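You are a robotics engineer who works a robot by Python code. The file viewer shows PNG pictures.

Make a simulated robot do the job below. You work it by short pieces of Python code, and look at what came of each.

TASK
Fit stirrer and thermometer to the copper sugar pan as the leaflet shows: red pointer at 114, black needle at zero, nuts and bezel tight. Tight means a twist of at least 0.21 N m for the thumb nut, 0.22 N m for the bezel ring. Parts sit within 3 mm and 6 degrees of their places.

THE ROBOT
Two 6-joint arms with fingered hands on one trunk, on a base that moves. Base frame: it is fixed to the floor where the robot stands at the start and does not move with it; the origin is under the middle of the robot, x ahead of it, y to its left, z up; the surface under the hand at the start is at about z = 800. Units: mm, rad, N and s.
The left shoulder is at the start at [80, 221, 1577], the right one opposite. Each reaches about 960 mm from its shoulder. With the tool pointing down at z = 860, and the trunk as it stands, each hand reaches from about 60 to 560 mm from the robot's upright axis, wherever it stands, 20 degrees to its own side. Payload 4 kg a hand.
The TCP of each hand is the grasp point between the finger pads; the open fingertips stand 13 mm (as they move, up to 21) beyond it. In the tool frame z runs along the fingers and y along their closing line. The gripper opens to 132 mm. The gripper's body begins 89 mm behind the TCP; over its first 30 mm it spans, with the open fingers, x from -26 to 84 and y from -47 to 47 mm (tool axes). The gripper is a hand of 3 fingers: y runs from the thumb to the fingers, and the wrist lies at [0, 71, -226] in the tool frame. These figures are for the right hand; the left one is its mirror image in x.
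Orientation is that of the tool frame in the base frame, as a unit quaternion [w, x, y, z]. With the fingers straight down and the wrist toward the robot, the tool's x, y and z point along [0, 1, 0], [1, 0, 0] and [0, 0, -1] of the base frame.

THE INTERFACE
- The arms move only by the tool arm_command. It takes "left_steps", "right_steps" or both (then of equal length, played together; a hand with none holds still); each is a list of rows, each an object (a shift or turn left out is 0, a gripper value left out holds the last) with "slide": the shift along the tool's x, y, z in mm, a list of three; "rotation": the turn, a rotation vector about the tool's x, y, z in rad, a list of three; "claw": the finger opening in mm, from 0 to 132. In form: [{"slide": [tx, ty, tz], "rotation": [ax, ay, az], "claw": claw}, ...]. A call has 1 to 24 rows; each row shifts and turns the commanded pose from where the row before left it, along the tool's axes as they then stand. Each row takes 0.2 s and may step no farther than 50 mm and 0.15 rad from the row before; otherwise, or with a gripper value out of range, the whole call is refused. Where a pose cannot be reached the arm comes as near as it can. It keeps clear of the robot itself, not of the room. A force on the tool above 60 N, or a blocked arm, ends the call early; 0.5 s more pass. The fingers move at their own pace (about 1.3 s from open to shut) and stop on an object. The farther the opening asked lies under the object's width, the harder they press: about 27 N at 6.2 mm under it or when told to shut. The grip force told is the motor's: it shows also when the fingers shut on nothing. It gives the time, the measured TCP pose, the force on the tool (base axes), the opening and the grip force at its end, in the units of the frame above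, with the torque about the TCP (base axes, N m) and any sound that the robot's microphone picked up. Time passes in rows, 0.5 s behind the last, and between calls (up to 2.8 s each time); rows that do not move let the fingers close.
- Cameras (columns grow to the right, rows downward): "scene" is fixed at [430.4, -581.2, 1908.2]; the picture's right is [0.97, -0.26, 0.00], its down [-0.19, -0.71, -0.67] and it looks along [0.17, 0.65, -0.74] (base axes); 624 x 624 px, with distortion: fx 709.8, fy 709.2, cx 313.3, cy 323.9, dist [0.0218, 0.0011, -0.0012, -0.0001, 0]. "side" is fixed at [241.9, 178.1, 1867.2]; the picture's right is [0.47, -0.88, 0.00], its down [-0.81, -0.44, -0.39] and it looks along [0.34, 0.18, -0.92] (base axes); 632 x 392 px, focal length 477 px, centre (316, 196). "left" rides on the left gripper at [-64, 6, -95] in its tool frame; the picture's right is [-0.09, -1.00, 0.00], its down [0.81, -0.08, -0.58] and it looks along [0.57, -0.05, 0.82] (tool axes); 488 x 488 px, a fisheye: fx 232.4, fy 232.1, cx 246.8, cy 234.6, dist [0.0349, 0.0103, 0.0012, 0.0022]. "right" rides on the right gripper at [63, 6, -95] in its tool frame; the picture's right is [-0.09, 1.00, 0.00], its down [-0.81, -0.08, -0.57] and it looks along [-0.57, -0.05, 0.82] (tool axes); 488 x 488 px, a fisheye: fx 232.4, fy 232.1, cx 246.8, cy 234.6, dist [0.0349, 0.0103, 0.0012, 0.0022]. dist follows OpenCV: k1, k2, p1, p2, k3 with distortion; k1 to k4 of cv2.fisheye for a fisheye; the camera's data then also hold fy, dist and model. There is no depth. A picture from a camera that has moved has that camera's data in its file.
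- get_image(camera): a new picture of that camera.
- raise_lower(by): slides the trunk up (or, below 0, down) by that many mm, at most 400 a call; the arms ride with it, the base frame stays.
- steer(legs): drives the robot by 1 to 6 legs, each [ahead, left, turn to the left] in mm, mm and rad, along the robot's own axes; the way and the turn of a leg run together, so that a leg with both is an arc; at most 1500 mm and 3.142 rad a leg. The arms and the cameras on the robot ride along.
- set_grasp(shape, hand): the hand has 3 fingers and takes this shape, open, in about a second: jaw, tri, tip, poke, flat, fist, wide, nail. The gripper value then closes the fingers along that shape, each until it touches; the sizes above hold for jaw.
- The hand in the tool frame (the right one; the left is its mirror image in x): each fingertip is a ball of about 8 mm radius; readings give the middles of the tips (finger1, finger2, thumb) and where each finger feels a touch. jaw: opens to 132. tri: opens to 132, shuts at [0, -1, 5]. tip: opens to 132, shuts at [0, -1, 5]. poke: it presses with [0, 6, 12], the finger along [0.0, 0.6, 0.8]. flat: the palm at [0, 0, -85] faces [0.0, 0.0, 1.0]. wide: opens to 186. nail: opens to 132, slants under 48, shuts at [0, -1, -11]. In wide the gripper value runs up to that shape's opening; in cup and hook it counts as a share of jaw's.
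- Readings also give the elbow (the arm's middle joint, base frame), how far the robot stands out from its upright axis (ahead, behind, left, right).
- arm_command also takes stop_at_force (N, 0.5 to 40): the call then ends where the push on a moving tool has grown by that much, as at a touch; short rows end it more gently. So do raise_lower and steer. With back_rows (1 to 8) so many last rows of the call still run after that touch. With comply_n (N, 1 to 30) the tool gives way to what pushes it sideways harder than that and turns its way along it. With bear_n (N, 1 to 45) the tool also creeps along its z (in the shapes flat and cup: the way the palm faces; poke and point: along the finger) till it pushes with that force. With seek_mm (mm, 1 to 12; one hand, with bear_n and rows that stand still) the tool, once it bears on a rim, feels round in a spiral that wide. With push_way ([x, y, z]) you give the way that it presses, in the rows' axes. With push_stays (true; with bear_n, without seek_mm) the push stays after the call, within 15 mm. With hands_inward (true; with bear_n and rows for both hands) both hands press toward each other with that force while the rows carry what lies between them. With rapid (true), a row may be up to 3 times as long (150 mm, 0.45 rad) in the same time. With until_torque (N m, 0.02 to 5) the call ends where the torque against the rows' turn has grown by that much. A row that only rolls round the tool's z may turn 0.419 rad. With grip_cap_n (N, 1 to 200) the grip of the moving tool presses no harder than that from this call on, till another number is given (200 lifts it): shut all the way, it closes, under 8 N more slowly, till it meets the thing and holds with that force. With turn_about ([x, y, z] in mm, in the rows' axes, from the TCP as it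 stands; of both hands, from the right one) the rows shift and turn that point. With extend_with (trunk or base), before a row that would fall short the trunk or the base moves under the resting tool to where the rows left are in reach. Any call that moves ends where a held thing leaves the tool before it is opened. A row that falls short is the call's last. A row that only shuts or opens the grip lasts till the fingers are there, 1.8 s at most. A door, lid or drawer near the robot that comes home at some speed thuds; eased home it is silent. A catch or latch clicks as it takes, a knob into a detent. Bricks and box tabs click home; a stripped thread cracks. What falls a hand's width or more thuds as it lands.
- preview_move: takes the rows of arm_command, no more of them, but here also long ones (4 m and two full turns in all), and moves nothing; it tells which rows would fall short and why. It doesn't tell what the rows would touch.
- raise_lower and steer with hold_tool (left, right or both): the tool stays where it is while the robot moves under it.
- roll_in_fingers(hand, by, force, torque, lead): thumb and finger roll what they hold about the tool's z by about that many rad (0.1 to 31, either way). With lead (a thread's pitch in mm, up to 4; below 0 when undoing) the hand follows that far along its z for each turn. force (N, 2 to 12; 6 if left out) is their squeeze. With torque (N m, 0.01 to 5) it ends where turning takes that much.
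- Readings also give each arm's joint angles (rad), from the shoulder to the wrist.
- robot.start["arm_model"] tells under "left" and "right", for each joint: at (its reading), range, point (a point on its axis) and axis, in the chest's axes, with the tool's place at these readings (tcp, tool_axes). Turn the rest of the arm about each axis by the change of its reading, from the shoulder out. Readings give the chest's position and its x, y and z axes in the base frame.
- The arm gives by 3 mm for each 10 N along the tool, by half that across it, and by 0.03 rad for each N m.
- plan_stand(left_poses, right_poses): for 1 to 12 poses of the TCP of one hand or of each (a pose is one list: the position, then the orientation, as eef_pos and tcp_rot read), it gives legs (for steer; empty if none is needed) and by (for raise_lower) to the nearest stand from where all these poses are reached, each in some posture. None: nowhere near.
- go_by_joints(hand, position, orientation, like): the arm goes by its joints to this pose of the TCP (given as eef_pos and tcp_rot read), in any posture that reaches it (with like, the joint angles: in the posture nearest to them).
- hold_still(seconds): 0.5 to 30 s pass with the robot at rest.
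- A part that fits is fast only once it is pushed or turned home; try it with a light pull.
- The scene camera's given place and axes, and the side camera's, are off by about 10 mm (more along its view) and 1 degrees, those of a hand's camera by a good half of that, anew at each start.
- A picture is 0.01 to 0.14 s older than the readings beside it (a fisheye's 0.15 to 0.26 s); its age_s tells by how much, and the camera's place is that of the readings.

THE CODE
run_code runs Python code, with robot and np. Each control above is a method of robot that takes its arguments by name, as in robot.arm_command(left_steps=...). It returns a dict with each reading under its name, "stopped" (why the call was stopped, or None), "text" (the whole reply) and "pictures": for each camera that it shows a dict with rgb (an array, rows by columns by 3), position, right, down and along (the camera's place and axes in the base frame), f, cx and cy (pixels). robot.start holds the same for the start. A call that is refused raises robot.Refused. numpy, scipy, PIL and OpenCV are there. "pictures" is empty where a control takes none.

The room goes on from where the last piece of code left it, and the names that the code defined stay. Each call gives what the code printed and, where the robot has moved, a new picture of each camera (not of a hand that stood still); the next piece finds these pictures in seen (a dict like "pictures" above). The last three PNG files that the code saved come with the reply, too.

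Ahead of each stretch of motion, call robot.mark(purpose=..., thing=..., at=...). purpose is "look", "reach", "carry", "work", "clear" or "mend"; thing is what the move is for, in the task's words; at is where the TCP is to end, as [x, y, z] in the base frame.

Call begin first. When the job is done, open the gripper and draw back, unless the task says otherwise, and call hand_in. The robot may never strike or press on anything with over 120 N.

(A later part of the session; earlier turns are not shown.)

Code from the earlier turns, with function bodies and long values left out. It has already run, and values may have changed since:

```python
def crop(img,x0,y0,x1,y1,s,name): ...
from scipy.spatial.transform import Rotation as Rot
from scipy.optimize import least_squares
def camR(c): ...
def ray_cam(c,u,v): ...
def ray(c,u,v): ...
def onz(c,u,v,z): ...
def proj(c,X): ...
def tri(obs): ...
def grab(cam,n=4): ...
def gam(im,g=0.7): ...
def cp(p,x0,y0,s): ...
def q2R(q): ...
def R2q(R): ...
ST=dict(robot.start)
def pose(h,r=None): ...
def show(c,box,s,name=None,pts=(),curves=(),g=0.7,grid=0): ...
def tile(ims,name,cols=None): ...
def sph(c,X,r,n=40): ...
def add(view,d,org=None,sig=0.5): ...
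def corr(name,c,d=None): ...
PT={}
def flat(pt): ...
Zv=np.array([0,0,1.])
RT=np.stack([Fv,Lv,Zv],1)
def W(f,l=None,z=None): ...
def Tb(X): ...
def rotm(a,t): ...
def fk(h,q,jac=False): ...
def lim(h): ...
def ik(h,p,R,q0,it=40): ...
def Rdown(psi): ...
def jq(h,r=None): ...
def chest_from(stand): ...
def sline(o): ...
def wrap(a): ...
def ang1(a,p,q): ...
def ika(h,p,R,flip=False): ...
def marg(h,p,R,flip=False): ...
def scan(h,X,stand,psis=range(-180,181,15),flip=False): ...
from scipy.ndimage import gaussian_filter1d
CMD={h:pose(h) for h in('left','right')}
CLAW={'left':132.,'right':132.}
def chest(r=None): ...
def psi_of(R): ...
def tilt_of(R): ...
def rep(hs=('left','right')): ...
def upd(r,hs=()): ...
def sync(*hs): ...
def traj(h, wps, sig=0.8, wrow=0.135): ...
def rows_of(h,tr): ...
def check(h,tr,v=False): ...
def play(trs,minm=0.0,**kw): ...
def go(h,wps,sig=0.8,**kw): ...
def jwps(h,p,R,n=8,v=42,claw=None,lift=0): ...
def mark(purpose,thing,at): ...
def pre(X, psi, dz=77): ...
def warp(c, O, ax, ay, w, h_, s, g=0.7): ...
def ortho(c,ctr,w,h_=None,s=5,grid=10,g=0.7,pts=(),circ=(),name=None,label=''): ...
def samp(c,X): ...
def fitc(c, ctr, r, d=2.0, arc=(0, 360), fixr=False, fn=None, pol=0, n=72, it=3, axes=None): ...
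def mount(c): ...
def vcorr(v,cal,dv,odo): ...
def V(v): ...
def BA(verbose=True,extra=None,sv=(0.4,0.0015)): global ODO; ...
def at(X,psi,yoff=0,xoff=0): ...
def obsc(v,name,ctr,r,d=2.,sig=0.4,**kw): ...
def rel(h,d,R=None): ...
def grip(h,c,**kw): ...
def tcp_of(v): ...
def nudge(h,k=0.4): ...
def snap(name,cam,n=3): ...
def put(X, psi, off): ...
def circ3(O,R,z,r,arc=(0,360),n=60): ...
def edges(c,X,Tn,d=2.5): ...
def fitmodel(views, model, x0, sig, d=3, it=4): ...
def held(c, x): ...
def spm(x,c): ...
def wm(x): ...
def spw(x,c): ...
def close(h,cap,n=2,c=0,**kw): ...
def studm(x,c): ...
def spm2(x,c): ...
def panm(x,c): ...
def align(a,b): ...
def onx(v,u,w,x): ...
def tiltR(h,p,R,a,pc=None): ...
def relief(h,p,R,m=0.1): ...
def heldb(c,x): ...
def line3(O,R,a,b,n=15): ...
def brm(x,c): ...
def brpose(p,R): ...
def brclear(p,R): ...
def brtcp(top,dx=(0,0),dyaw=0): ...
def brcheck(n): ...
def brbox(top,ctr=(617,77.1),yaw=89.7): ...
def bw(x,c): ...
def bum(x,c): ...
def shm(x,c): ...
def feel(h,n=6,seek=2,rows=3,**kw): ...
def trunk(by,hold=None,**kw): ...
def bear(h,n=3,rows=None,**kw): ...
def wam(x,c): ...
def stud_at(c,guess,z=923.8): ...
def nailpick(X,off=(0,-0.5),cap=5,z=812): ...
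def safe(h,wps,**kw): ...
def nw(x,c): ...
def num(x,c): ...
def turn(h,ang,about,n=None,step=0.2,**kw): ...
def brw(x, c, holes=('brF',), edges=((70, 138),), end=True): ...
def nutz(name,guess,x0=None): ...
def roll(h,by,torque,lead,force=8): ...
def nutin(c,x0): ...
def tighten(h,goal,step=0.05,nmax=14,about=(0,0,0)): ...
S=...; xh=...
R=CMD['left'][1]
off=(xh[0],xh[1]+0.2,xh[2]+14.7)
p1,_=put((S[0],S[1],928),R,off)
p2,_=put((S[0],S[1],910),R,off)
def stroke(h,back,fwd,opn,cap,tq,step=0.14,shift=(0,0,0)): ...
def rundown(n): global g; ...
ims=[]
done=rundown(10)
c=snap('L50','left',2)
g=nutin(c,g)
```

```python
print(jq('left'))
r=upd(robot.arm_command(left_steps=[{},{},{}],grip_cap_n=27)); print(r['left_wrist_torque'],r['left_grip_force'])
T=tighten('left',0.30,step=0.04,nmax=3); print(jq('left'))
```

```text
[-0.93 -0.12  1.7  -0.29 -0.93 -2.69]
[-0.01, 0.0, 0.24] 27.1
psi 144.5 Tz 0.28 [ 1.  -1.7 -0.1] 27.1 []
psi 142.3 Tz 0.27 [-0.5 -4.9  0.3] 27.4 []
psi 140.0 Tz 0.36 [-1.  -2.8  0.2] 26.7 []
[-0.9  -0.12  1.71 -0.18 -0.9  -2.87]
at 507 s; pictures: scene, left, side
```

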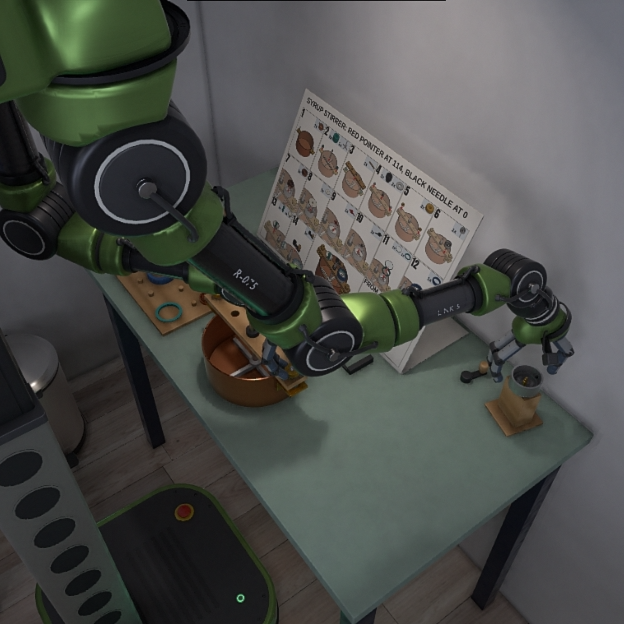

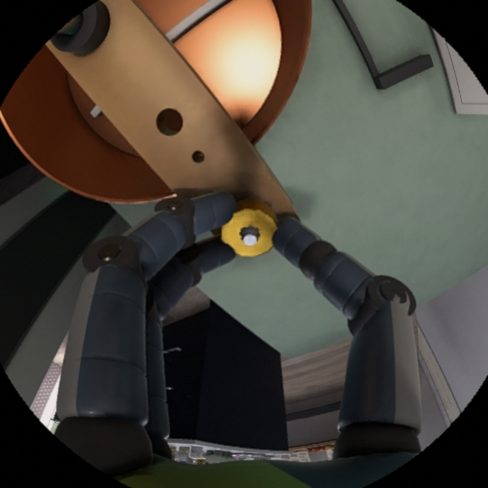

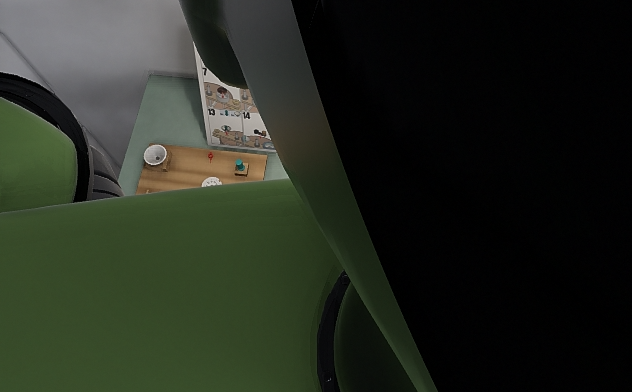

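```python
nudge('left',0.7); p0,R0_=CMD['left']; mark('clear','thumb nut',W(650,290,900)); grip('left',38)
safe('left',[(p0+Zv*35,R0_,22),(W(665,10,995),Rdown(175),38),(W(680,150,1000),Rdown(-160),42,50),(W(655,285,950),Rdown(-135),35,52),(W(636,291,880),Rdown(-130),25,52)]); nudge('left')
snap('L51','left',3); R19=snap('R19','right',4)
def casew(x,c): O=W(x[:3]); return [circ3(O,RT,0,x[3],(-120,140),n=72),circ3(O,RT,0,x[4],(-110,130),n=72)]
for v in('R18','R19'):
    x,sd,cv=fitmodel([V(v)],casew,[946,-303.5,917,32,28.7],[3,3,.1,2,2]); print(v,x,sd)
a=show(V('R18'),(190,140,300,250),8,grid=10,g=0.6); b=show(R19,(185,145,295,255),8,grid=10,g=0.6,curves=cv[0]); tile([a,b],'a.png')
show(V('C1'),(480,355,560,440),11,'b.png',grid=10,g=0.6)
```

```text
left T [619.5 -46.8 920.6] psi 139.6 tilt 0.2 d_cmd [ 0.2  0.4 -0.2] 0.0 deg F [ 0.5 -0.2  0.3] Tq [-0.01  0.04 -0.01] gap 40.1 grip 0.1
[[-11.7, 27.1, 5.3], [12.0, 28.5, 4.8], [-0.1, -28.1, 4.6]]
left T [637.7 290.6 880.5] psi -130.4 tilt 0.1 d_cmd [ 1.7 -0.4  0.5] 0.4 deg F [-0.7 -0.1  0.1] Tq [-0.02  0.05 -0.02] gap 52.3 grip 0.0
R18 [ 944.39 -304.28  917.     30.83   27.5 ] [0.15 0.11 0.1  0.14 0.11]
R19 [ 944.35 -303.74  917.     30.49   27.56] [0.13 0.11 0.1  0.13 0.1 ]
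at 513 s; pictures: scene, left, side, a.png, b.png
```

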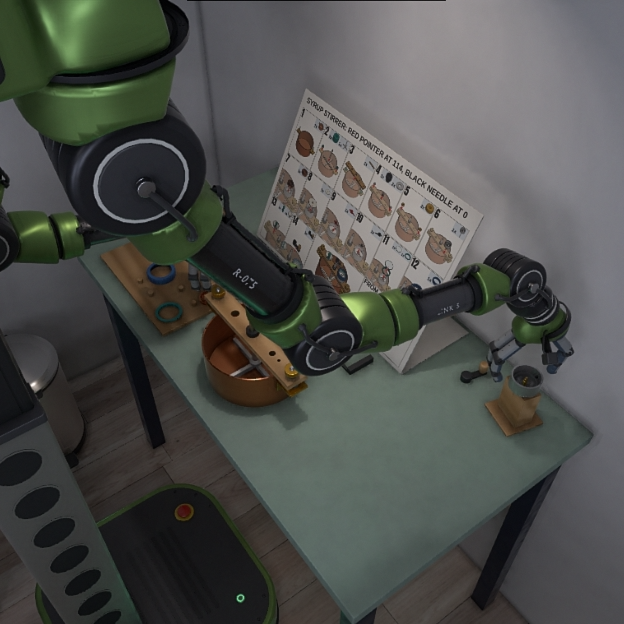

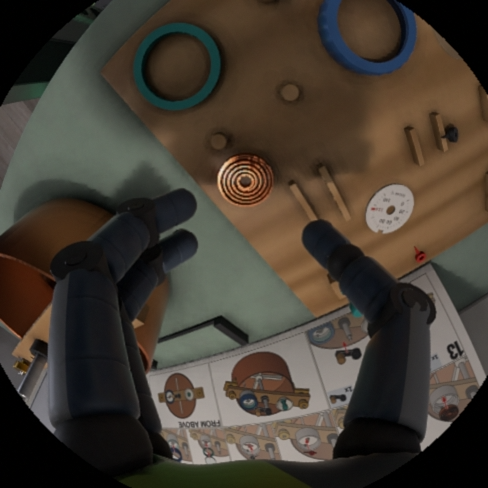

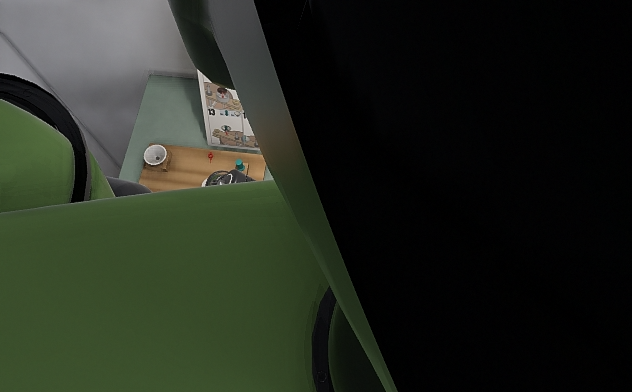

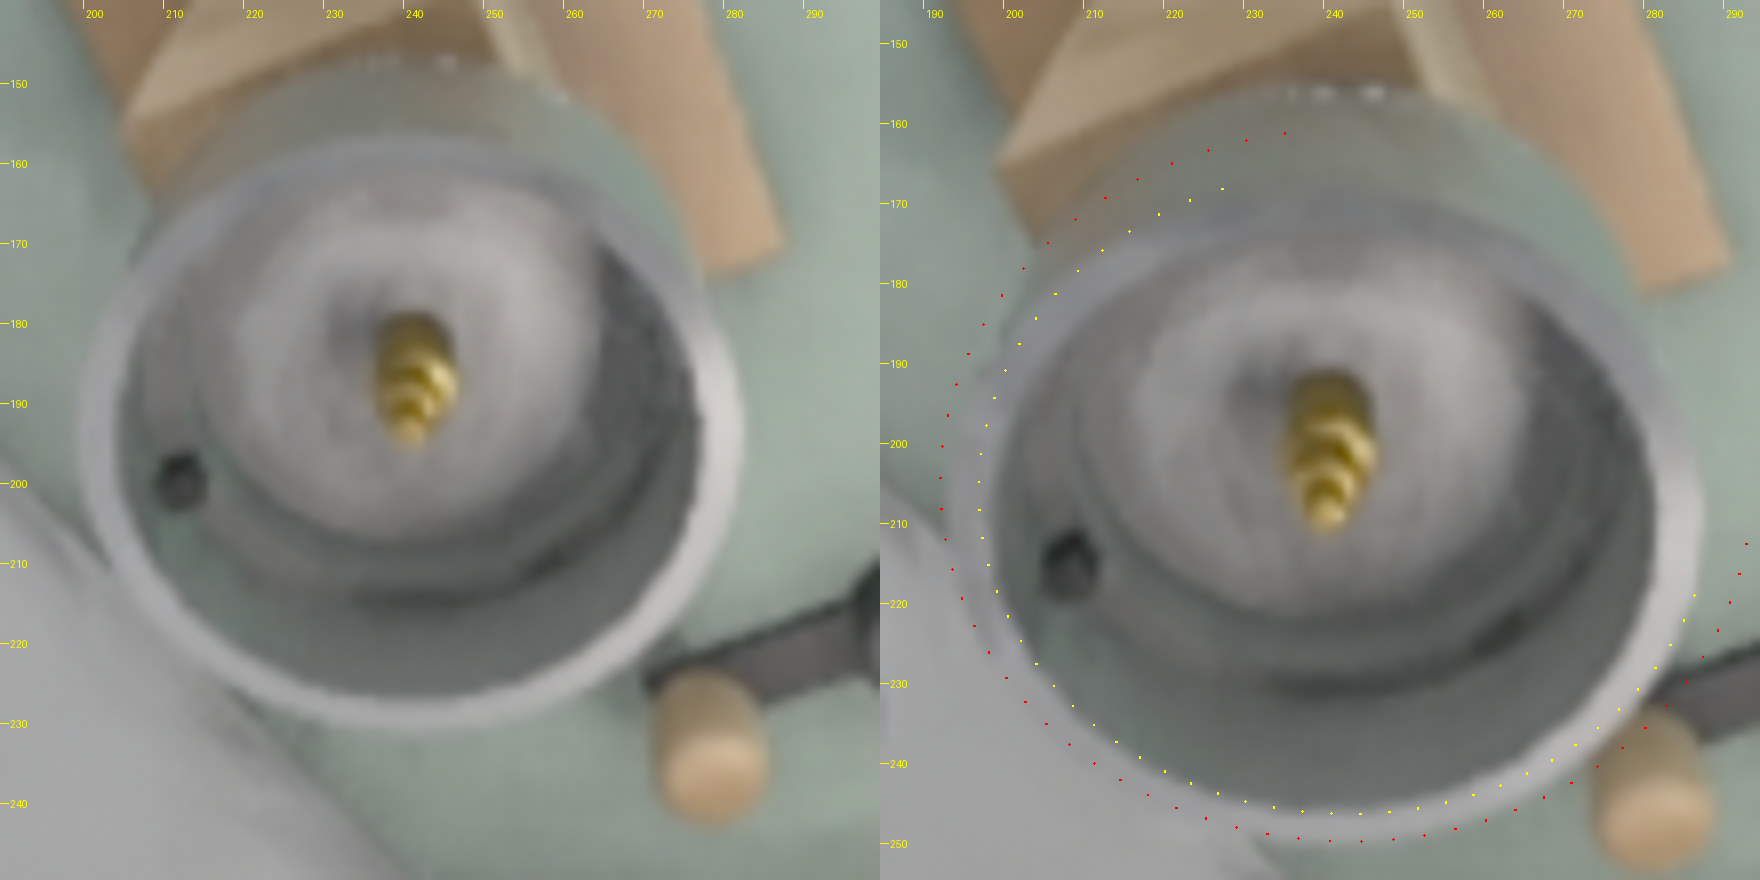

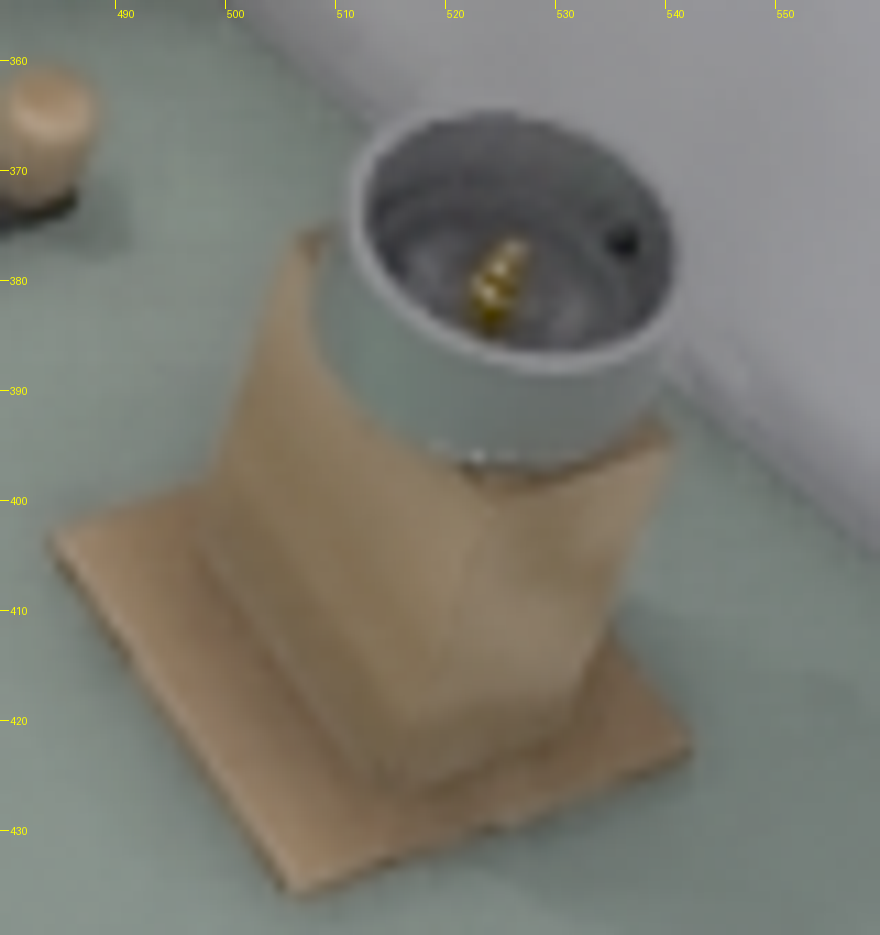

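```python
for z in(911,914,917):
    for v,pts in(('R18',[(199.5,194),(282.5,194),(241,231),(241,156.3)]),('R19',[(193.3,209),(287.5,209),(240.5,249.8),(240,168.7)])):
        X=np.array([Tb(onz(V(v),*p,z))[:2] for p in pts]); s=least_squares(lambda x:np.linalg.norm(X-x[:2],axis=1)-x[2],[945,-303,30]); print(z,v,s.x)
def casew(x,c): O=W(x[:3]); return [circ3(O,RT,0,x[3],(-100,200),n=72),circ3(O,RT,0,x[4],(-90,180),n=72)]
x,sd,cv=fitmodel([V('R18'),V('R19')],casew,[s.x[0],s.x[1],917,s.x[2],s.x[2]-3],[3,3,3,2,2],d=2); print(x,sd); xc=x.copy()
print('scene',fitc(V('C1'),(947,-304,xc[2]),29,3), 'side',fitc(V('S1'),(947,-304,xc[2]),29,3))
def axis_z(v,uv,ctr):
    c=V(v); zs=np.arange(870,930,.1); e=np.linalg.norm(proj(c,np.array([W(ctr[0],ctr[1],z) for z in zs]))-uv,axis=1); return round(zs[e.argmin()],1),round(e.min(),1)
for nm,uv in(('tip',(240.3,209.5)),('step2',(240.4,205.5)),('step1',(240.6,201.2)),('base',(240.7,195))): print(nm,axis_z('R19',uv,xc))
def circ_z(v,uv,ctr,r):
    c=V(v); zs=np.arange(880,925,.1); e=[abs(np.linalg.norm(Tb(onz(c,*uv,z))[:2]-ctr[:2])-r) for z in zs]; return zs[int(np.argmin(e))].round(1)
zl=circ_z('R19',(241,231),xc,xc[4]); print('ledge z',zl,'ledge inner r',np.linalg.norm(Tb(onz(V('R19'),209.3,200,zl))[:2]-xc[:2]),'bottom z',circ_z('R19',(241,155.3),xc,xc[3]))
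for dz in(0,3,5):
    K=Tb(onz(V('R19'),208.4,216.5,zl+dz))[:2]-xc[:2]; print('key',dz,np.linalg.norm(K),np.degrees(np.arctan2(K[1],K[0])))
print(Tb(tri([(V('R19'),208.4,216.5),(V('R18'),212.4,200.8),(V('C1'),536,376.3)])[0]))
d=Tb(onz(V('R19'),291,177.5,805)-onz(V('R19'),265,107.5,805)); print(np.degrees(np.arctan2(d[1],d[0])), np.degrees(np.arctan2(*(Tb(PT['stFL']-PT['stFR'])[1::-1]))))
```

```text
911 R18 [ 948.75 -300.88   29.76]
911 R19 [ 949.16 -300.18   29.81]
914 R18 [ 947.79 -301.99   29.16]
914 R19 [ 948.04 -301.51   29.11]
917 R18 [ 946.84 -303.11   28.57]
917 R19 [ 946.91 -302.84   28.41]
[ 946.53 -303.75  918.39   28.31   24.88] [0.26 0.31 0.75 0.17 0.15]
scene (array([ 946.42, -304.65,  918.39]), np.float64(24.713695339332173), 0.16826692900597093, np.float64(1.0)) side (array([ 946.74, -304.21,  918.39]), np.float64(24.739078906649375), 0.11785491916168796, np.float64(1.0))
tip (np.float64(914.0), np.float64(0.4))
step2 (np.float64(908.8), np.float64(0.3))
step1 (np.float64(902.8), np.float64(0.2))
base (np.float64(893.5), np.float64(0.0))
ledge z 901.0 ledge inner r 20.691217178932078 bottom z 893.8
key 0 25.73781998463256 -7.612299601838417
key 3 24.381853080812466 -10.608175921234622
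key 5 23.518429340971863 -12.79343759685884
[ 972.11 -307.74  900.29]
75.4756195795912 74.98799205162958
at 513 s; pictures: none, as the robot has not moved
```

```python
DI={}
for v in('L24','L25','L22','L21','L33'):
    c=V(v); X,r,e,ok=fitc(c,(726,379,810.6),24.3,3.5); X2,r2,e2,ok=fitc(c,X,4.2,1.5); DI[v]=X; print(v,X,round(r,2),round(e,2),X2,round(r2,2))
c=V('L24'); X=DI['L24']; a=ortho(c,X,60,60,16,grid=10,g=0.6,pts=[X]); c=V('L21'); b=ortho(c,DI['L21'],60,60,16,grid=10,g=0.6,pts=[DI['L21']]); tile([a,b],'a.png')
def polar(c,X,r0,r1,n=1440):
    t=np.radians(np.arange(n)*360/n); rs=np.linspace(r0,r1,9)
    P_=np.stack([X[0]+rs[:,None]*np.cos(t),X[1]+rs[:,None]*np.sin(t),np.full((9,n),X[2])],2)@RT.T; return samp(c,P_).mean(0)
for v in('L24','L21','L25'):
    c=V(v); X=DI[v]; I=polar(c,X,22,23.3); g_=I[:,2]/np.median(I[:,2]); w=np.clip(0.8-g_,0,None); a=np.arange(1440)/4; m=(a>300)&(a<345)
    I2=polar(c,X,17.5,20); red=np.clip(I2[:,0]-I2[:,1]-15,0,None); print(v,'notch',(w*a)[m].sum()/w[m].sum()-360,'width deg',(g_[m]<0.68).sum()/4,'114',(red*a).sum()/red.sum()-360)
    gg=gaussian_filter1d(I2[:,1],3,mode='wrap'); gg=gg/gaussian_filter1d(gg,40,mode='wrap'); from scipy.signal import find_peaks; print('ticks',a[find_peaks(-gg,prominence=0.12)[0]])
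```

```text
L24 [724.78 380.95 810.6 ] 25.29 0.04 [724.8  380.94 810.6 ] 4.53
L25 [725.67 381.59 810.6 ] 25.73 0.06 [725.65 381.59 810.6 ] 4.56
L22 [723.75 379.75 810.6 ] 25.1 0.08 [723.75 379.76 810.6 ] 4.38
L21 [725.31 379.78 810.6 ] 24.01 0.07 [725.36 379.74 810.6 ] 4.22
L33 [725.23 380.32 810.6 ] 24.87 0.09 [725.12 380.22 810.6 ] 4.29
L24 notch -44.27180471899368 width deg 15.75 114 -127.86919149545719
ticks [ 13.5   51.5   89.25 113.5  156.75 182.5  220.5  231.5  258.75 278.   297.   316.25 335.25]
L21 notch -44.13429910053782 width deg 15.25 114 -127.30777550524104
ticks [ 13.25  51.5   89.5  183.25 221.25 232.75 259.   297.   335.  ]
L25 notch -44.07170731081675 width deg 15.75 114 -127.79734682808325
ticks [ 13.5   51.5   89.25 112.75 157.   182.5  220.5  231.5  258.75 297.   335.25]
at 513 s; pictures: a.png
```

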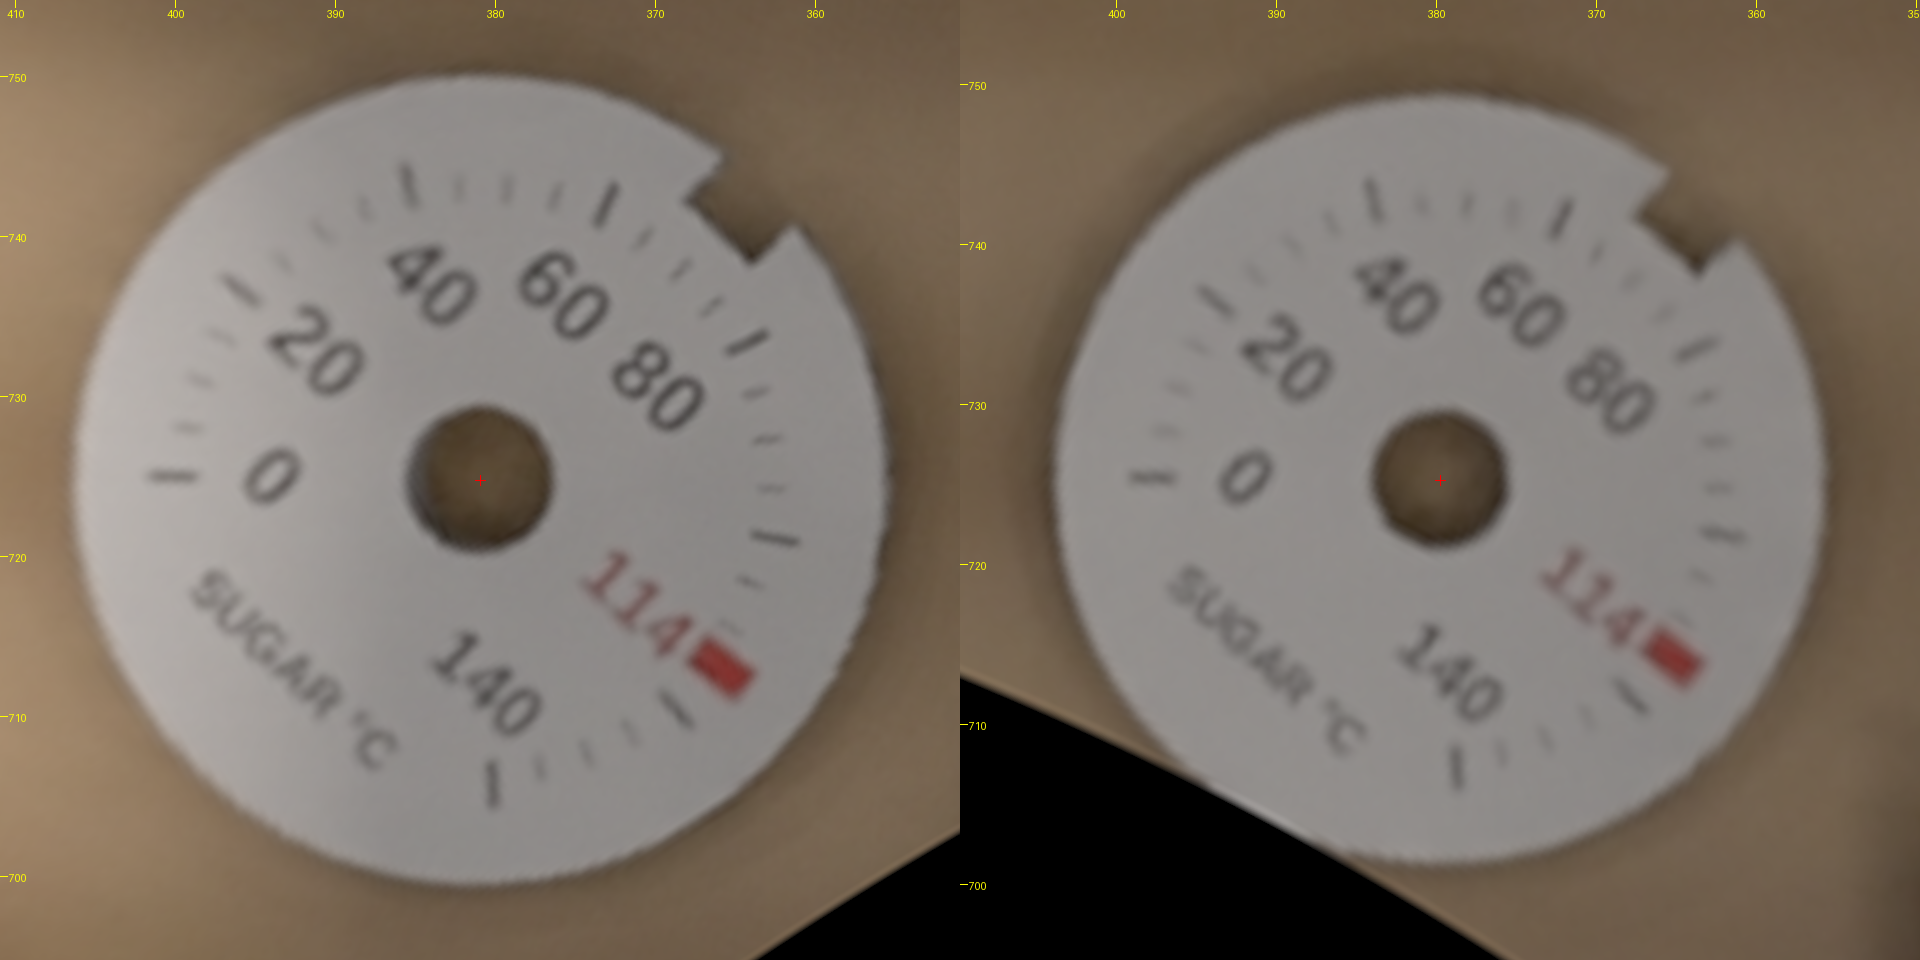

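```python
c=V('R19'); x,sd,cv=fitmodel([c],casew,xc,[2,2,1.5,.1,.1],d=2); print(x)
p,R=put(x[:3],CMD['right'][1],(0,0.5,-3.5)); mark('reach','thermometer case',p)
go('right',[(p+Zv*12,R,10,76),(p,R,10,76)],sig=0.5)
close('right',18,n=3)
def cam_(x,c):
    O,R=held(c,x); return [circ3(O,R,0,28.3,[(-45,45),(125,235)],n=72),circ3(O,R,0,24.9,(60,300),n=72),circ3(O,R,24.6,28.3,(-35,35),n=72)]
c=snap('R20','right',3); xh,sd,cv=fitmodel([c],cam_,[0,0.5,-3.5,0,0],[3,3,3,3,3]); print(xh,sd); a=show(c,(180,160,340,300),5.5,curves=cv[0],grid=20)
if ST['right_finger_gap']>45:
    mark('carry','thermometer case',W(617,14,926)); p0,R=CMD['right']
    r=go('right',[(p0+Zv*20,R,6)],sig=0.4,stop_at_force=12)
    if not r['stopped']: go('right',[(p0+Zv*108,R,16)],sig=0.6)
    c=snap('R21','right',3); xh,sd,cv=fitmodel([c],cam_,xh,[3,3,3,3,3]); print(xh,sd)
    Cc=snap('C6','scene',4); tile([a,show(Cc,(490,290,590,400),7,grid=10)],'a.png')
```

```text
[ 946.57 -303.58  918.2    28.3    24.89]
right T [ 947.3 -303.7  916.6] psi 147.8 tilt 0.3 d_cmd [0.3 0.2 1.9] 0.2 deg F [-0.7  0.2  0.2] Tq [-0.04  0.01  0.06] gap 75.3 grip 0.0
right T [ 947.4 -303.7  916.3] psi 147.8 tilt 0.3 d_cmd [0.4 0.1 1.6] 0.2 deg F [-0.7 -0.4  0.1] Tq [-0.01 -0.01 -0.02] gap 48.5 grip 18.0
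[[12.2, 33.5, 5.0], [-11.5, 32.2, 4.2], [0.2, -31.9, 3.1]] [[9.9, 27.9, 5.4], [-10.0, 26.3, 5.6], [1.2, -26.7, 3.0]]
[ 1.15  1.61 -3.45  1.28  0.37] [0.09 0.07 0.15 0.33 0.22]
right T [ 947.8 -303.   935.7] psi 147.8 tilt 0.3 d_cmd [0.8 0.8 1. ] 0.2 deg F [-0.9  0.6 -1.4] Tq [ 0.01 -0.02 -0.02] gap 48.5 grip 18.3
right T [ 948.2 -303.  1023.6] psi 147.8 tilt 0.3 d_cmd [1.3 0.9 0.9] 0.2 deg F [-0.1  0.3 -0.4] Tq [0.04 0.01 0.01] gap 48.5 grip 18.0
[ 1.3   1.7  -3.76  1.28  0.58] [0.09 0.07 0.15 0.31 0.24]
at 520 s; pictures: scene, right, side, a.png
```

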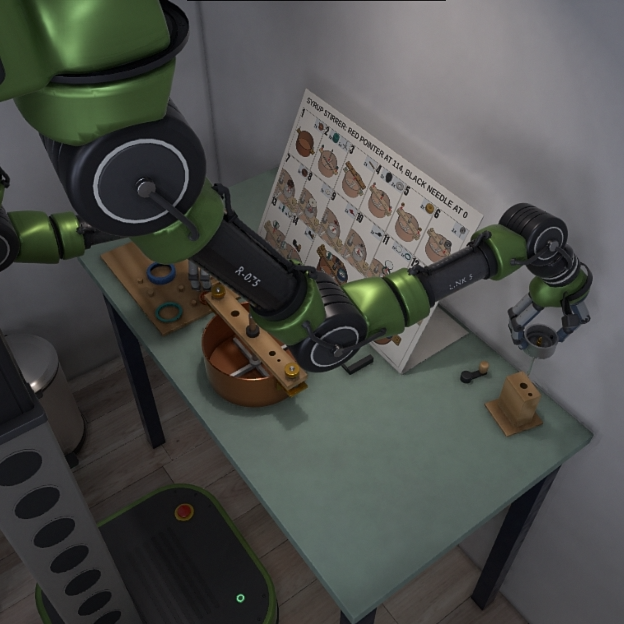

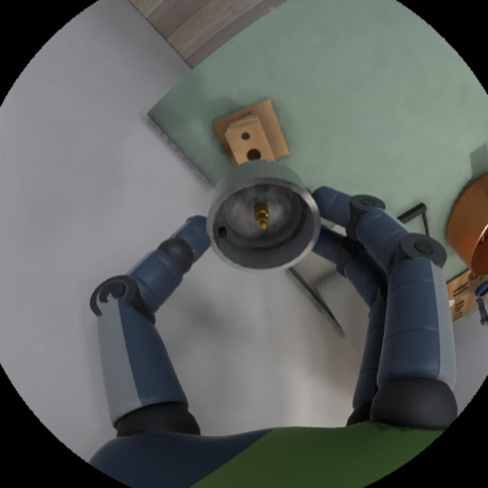

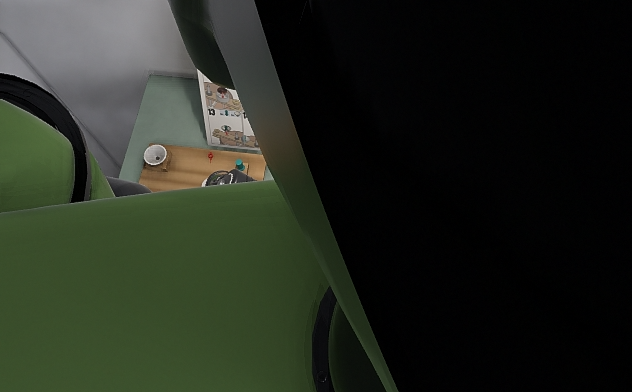

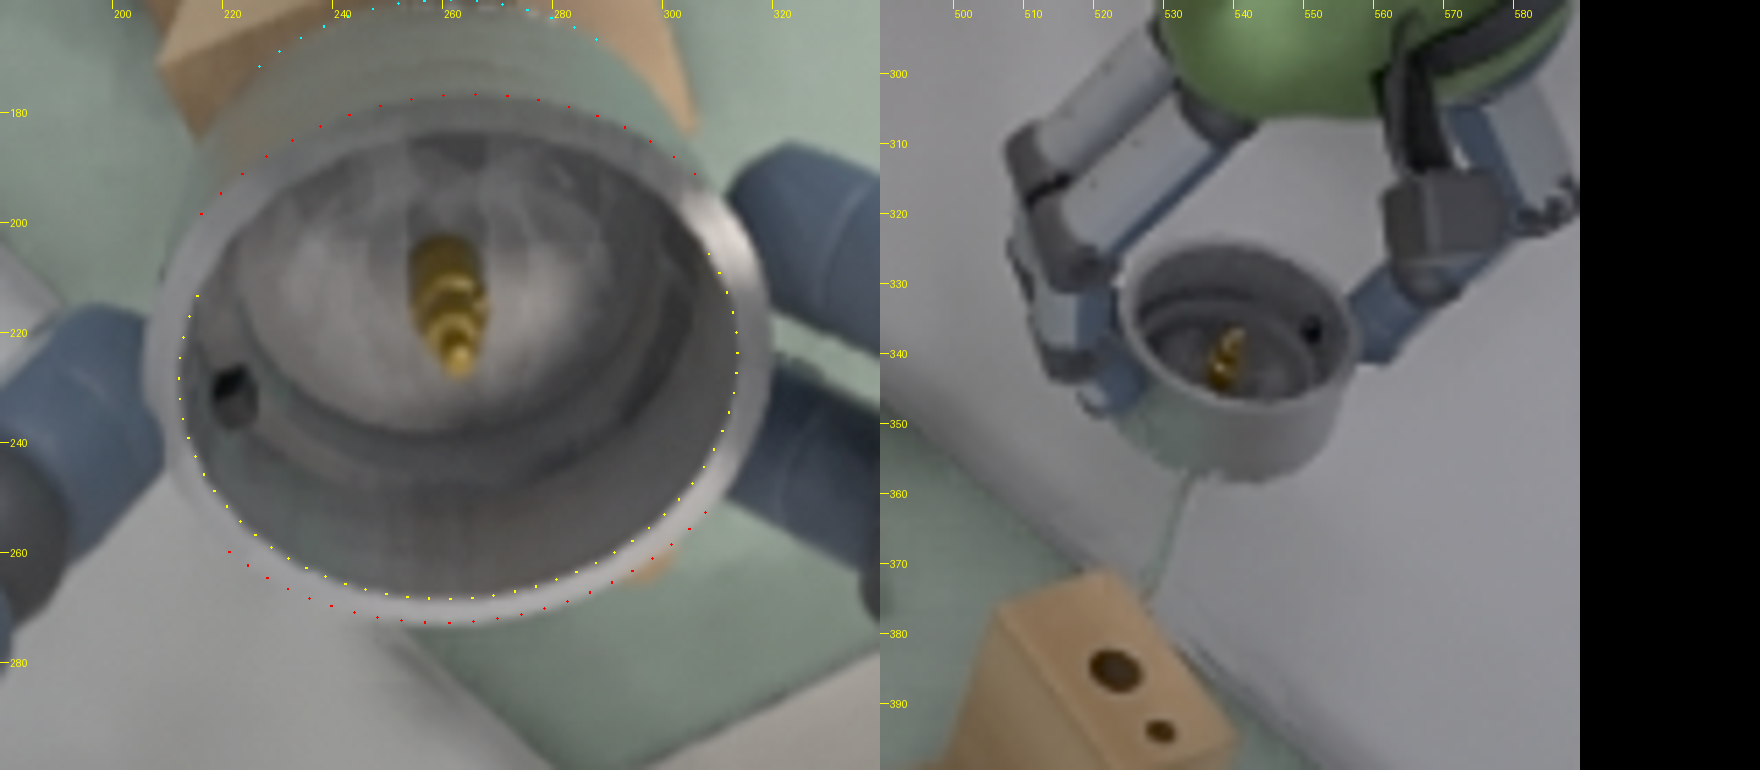

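```python
c=V('R21'); show(c,(0,0,488,488),2,'a.png',grid=50)
show(c,(200,100,300,200),8,'b.png',grid=10)
rep()
```

```text
left T [637.7 290.6 880.5] psi -130.1 tilt 0.4 d_cmd [ 1.  -0.3  0.3] 0.4 deg F [0.2 0.6 0.4] Tq [-0.04 -0.02  0.  ] gap 52.3 grip 0.0
right T [ 948.2 -303.  1023.6] psi 147.8 tilt 0.3 d_cmd [1.3 0.9 0.9] 0.2 deg F [-0.1  0.3 -0.4] Tq [0.04 0.01 0.01] gap 48.5 grip 18.0
at 520 s; pictures: a.png, b.png
```

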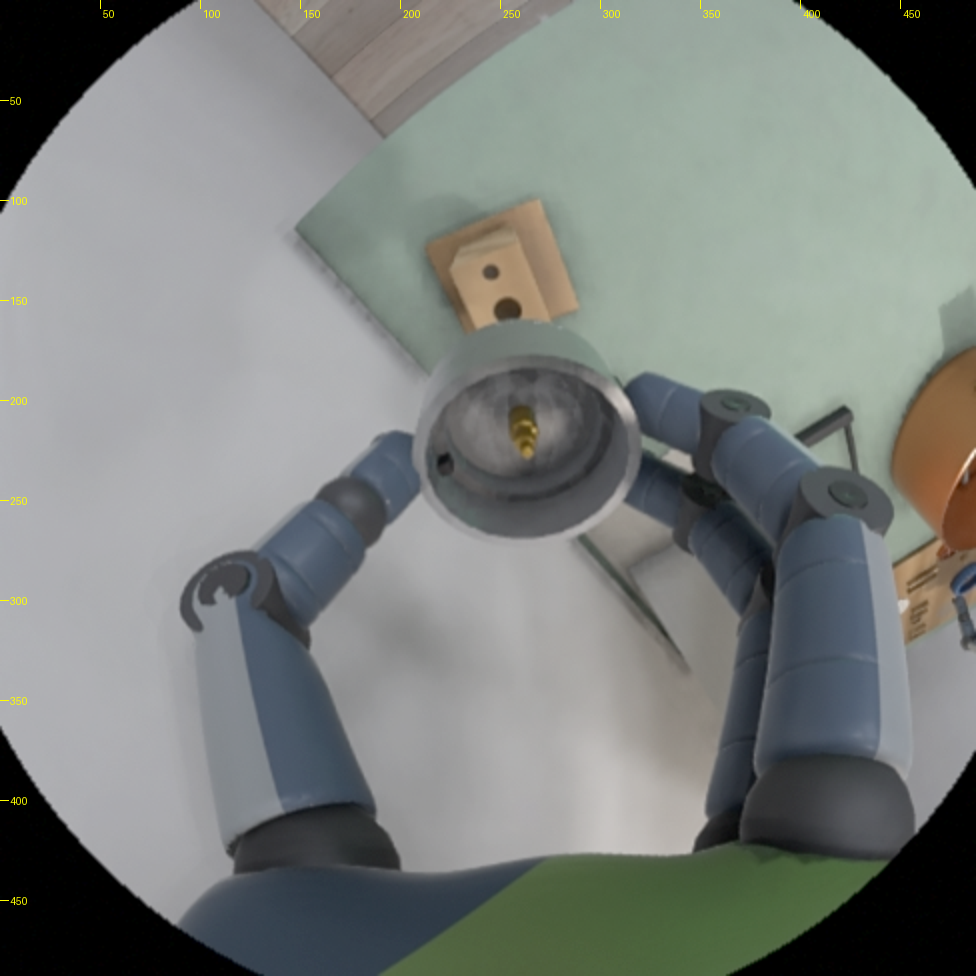

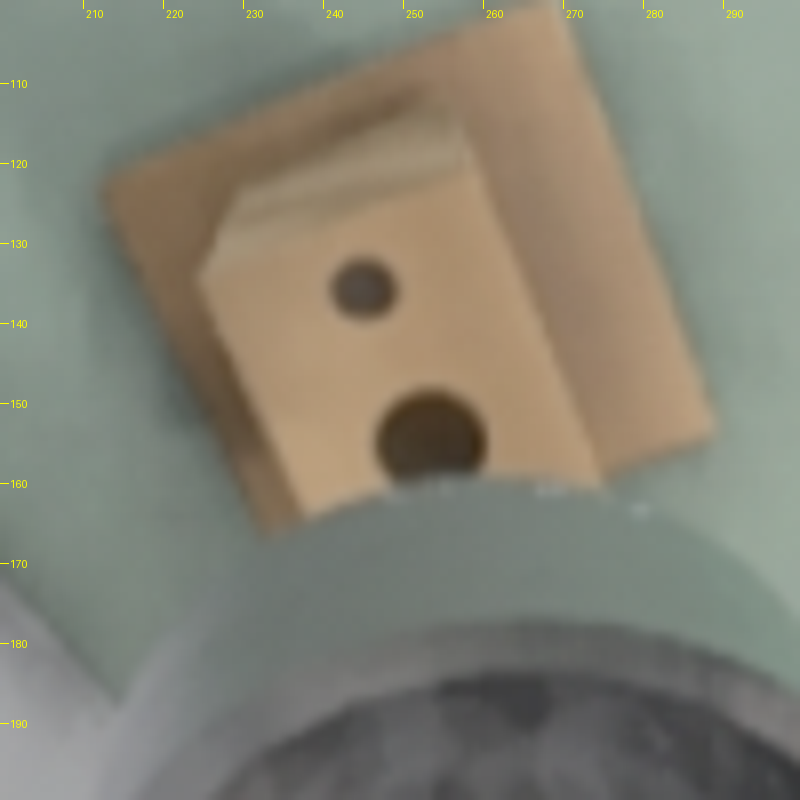

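```python
c=V('R21')
A=Tb(onz(c,253.6,155.2,894)); B=Tb(onz(c,245.2,135.8,894)); print(A,B,np.linalg.norm(A-B),np.degrees(np.arctan2(*(B-A)[[1,0]])))
a=fitc(c,A,6.3,d=1.5,arc=(150,390)); b=fitc(c,B,3,d=1.2); print(a,b)
d=b[0]-a[0]; print(np.linalg.norm(d),np.degrees(np.arctan2(d[1],d[0])))
im=ortho(c,(A[0],A[1]-10,894),80,s=10,circ=[(a[0][0],a[0][1],a[1]),(b[0][0],b[0][1],b[1])],name='a.png')
# edges of the stand top
for P1,P2 in (((224.3,134),(237.5,164)),((258.5,121),(275,160)),((224.3,134),(258.5,121))):
    e=Tb(onz(c,*P2,894)-onz(c,*P1,894)); print(np.degrees(np.arctan2(e[1],e[0])))
print(xh)
```

```text
[ 946.11 -305.02  894.  ] [ 940.87 -325.56  894.  ] 21.201078443370346 -104.31030279414928
(array([ 946.15, -305.13,  894.  ]), np.float64(6.56400140742603), 0.17095986028909033, np.float64(1.0)) (array([ 940.9, -325.8,  894. ]), np.float64(3.7450936879921826), 0.15503266734541202, np.float64(1.0))
21.321767549310344 -104.23892943932867
74.37256151845577
76.84550792365721
163.99762067629146
[ 1.3   1.7  -3.76  1.28  0.58]
at 520 s; pictures: a.png
```

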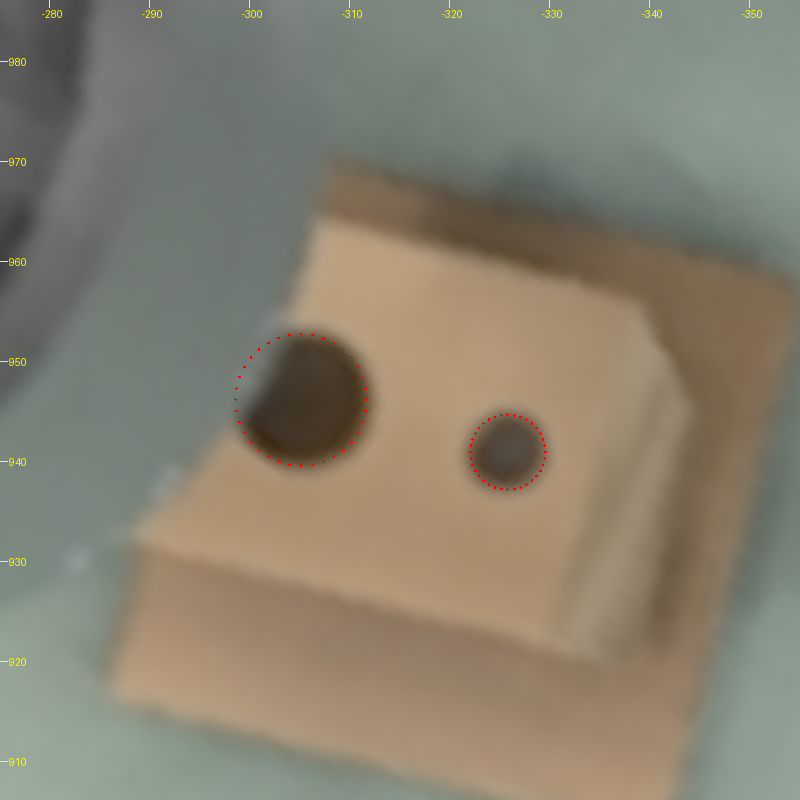

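```python
c=V('C6'); O=CMD['right'][0]+CMD['right'][1]@xh[:3]
pts=[proj(c,O-Zv*d) for d in (0,24.6,44.6,64.6,84.6,104.6,124.6)]
u,v=pts[3]; print(np.round(pts,1))
im=show(c,(u-50,v-60,u+50,v+60),8,'a.png',grid=10,g=0.8)
im2=show(c,(u-50,v-60,u+50,v+60),8,None,pts=pts,g=0.8); tile([im,im2],'a.png')
show(c,(0,0,624,624),1.6,'b.png')
```

```text
[[540.7 335.1]
 [537.1 344.8]
 [534.3 352.4]
 [531.6 359.9]
 [529.  367.1]
 [526.4 374.2]
 [523.8 381.2]]
at 520 s; pictures: a.png, b.png
```

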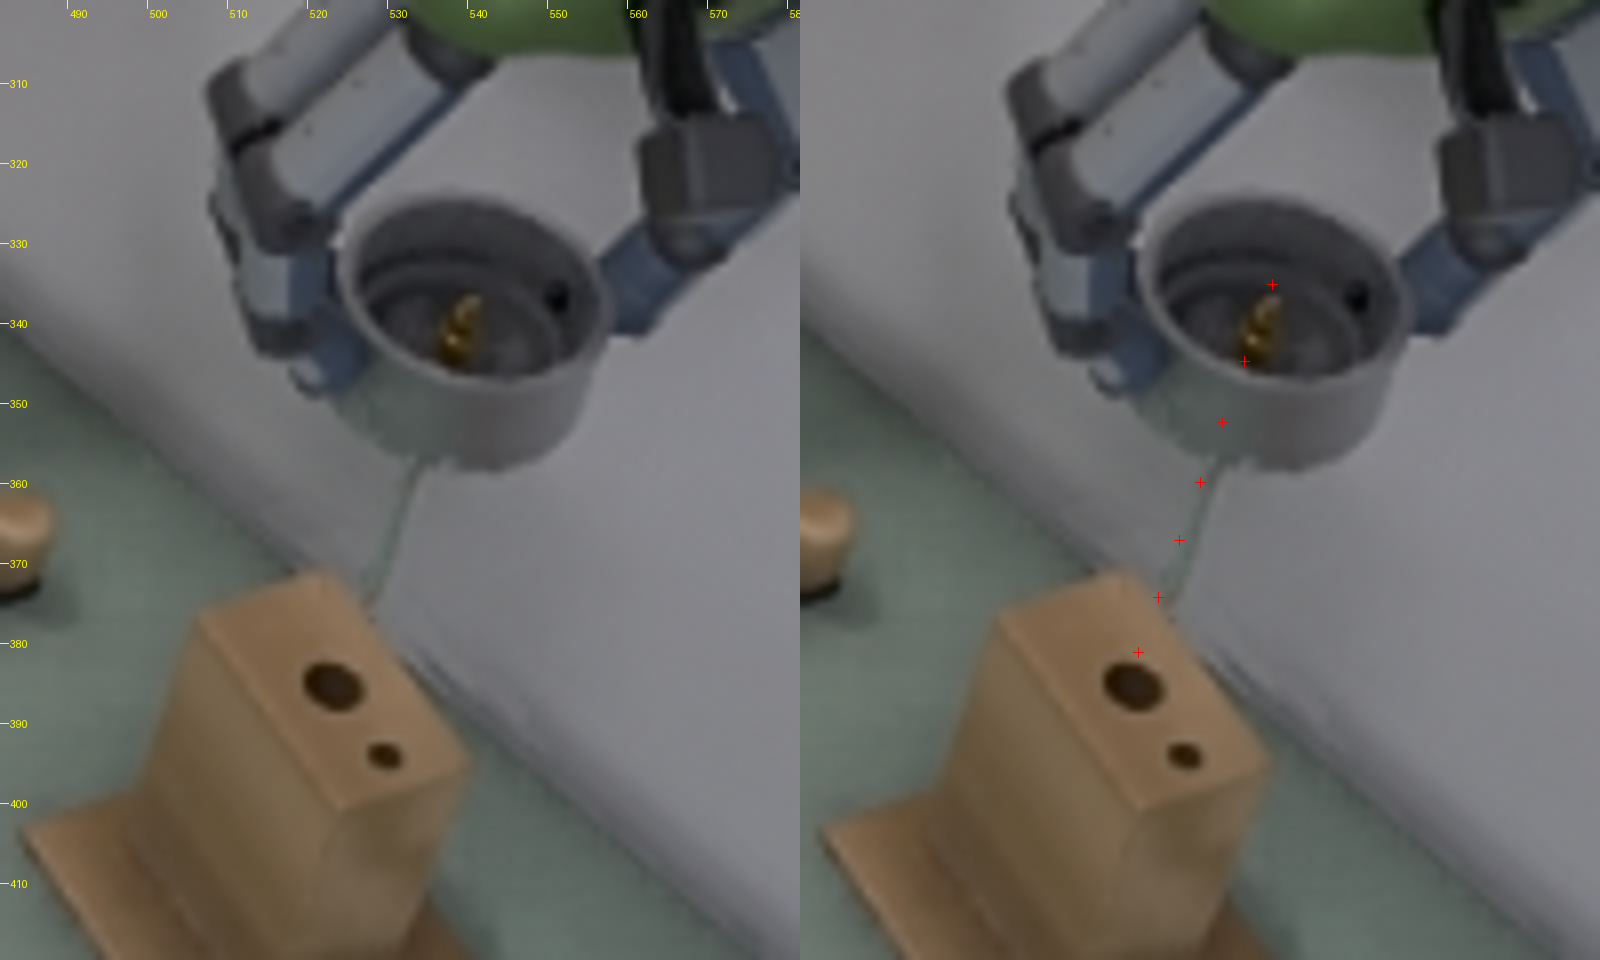

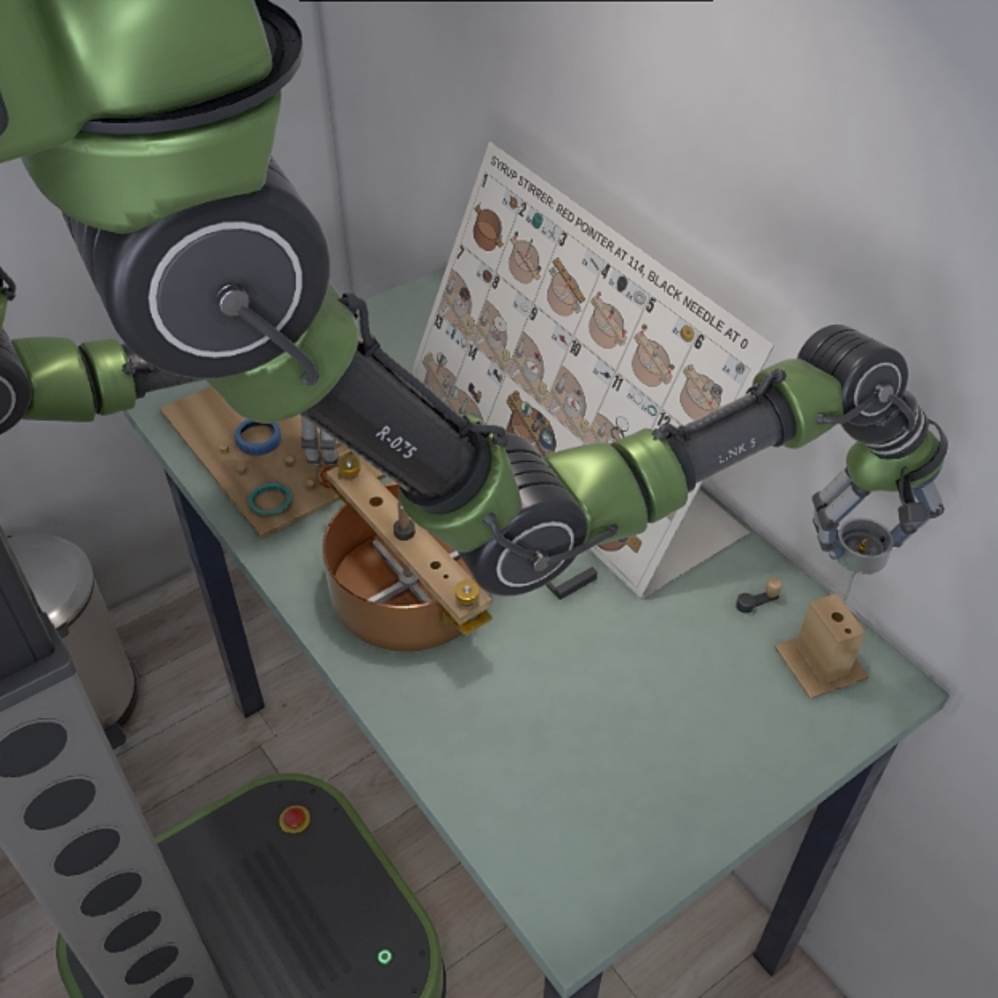

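```python
Rt=Rdown(161.8)@Rot.from_rotvec(np.radians([-0.7,-0.3,0])).as_matrix()
p,R=put([616.6,14,905.3+130],Rt,xh[:3])
mark('carry','thermometer case',put([616.6,14,930],Rt,xh[:3])[0])
safe('right',[(W(900,-262,1046),Rdown(150),28),(W(640,-8,1048),Rt,42),(p,R,14)],sig=1.0)
c=snap('R22','right'); show(c,(0,0,488,488),2,'a.png',grid=50)
```

```text
right T [ 620.2   15.7 1031.8] psi 161.6 tilt 0.9 d_cmd [1.7 1.  0.3] 0.4 deg F [ 0.1  0.2 -1.9] Tq [-0.   -0.03  0.02] gap 48.4 grip 17.8
at 525 s; pictures: scene, right, side, a.png
```

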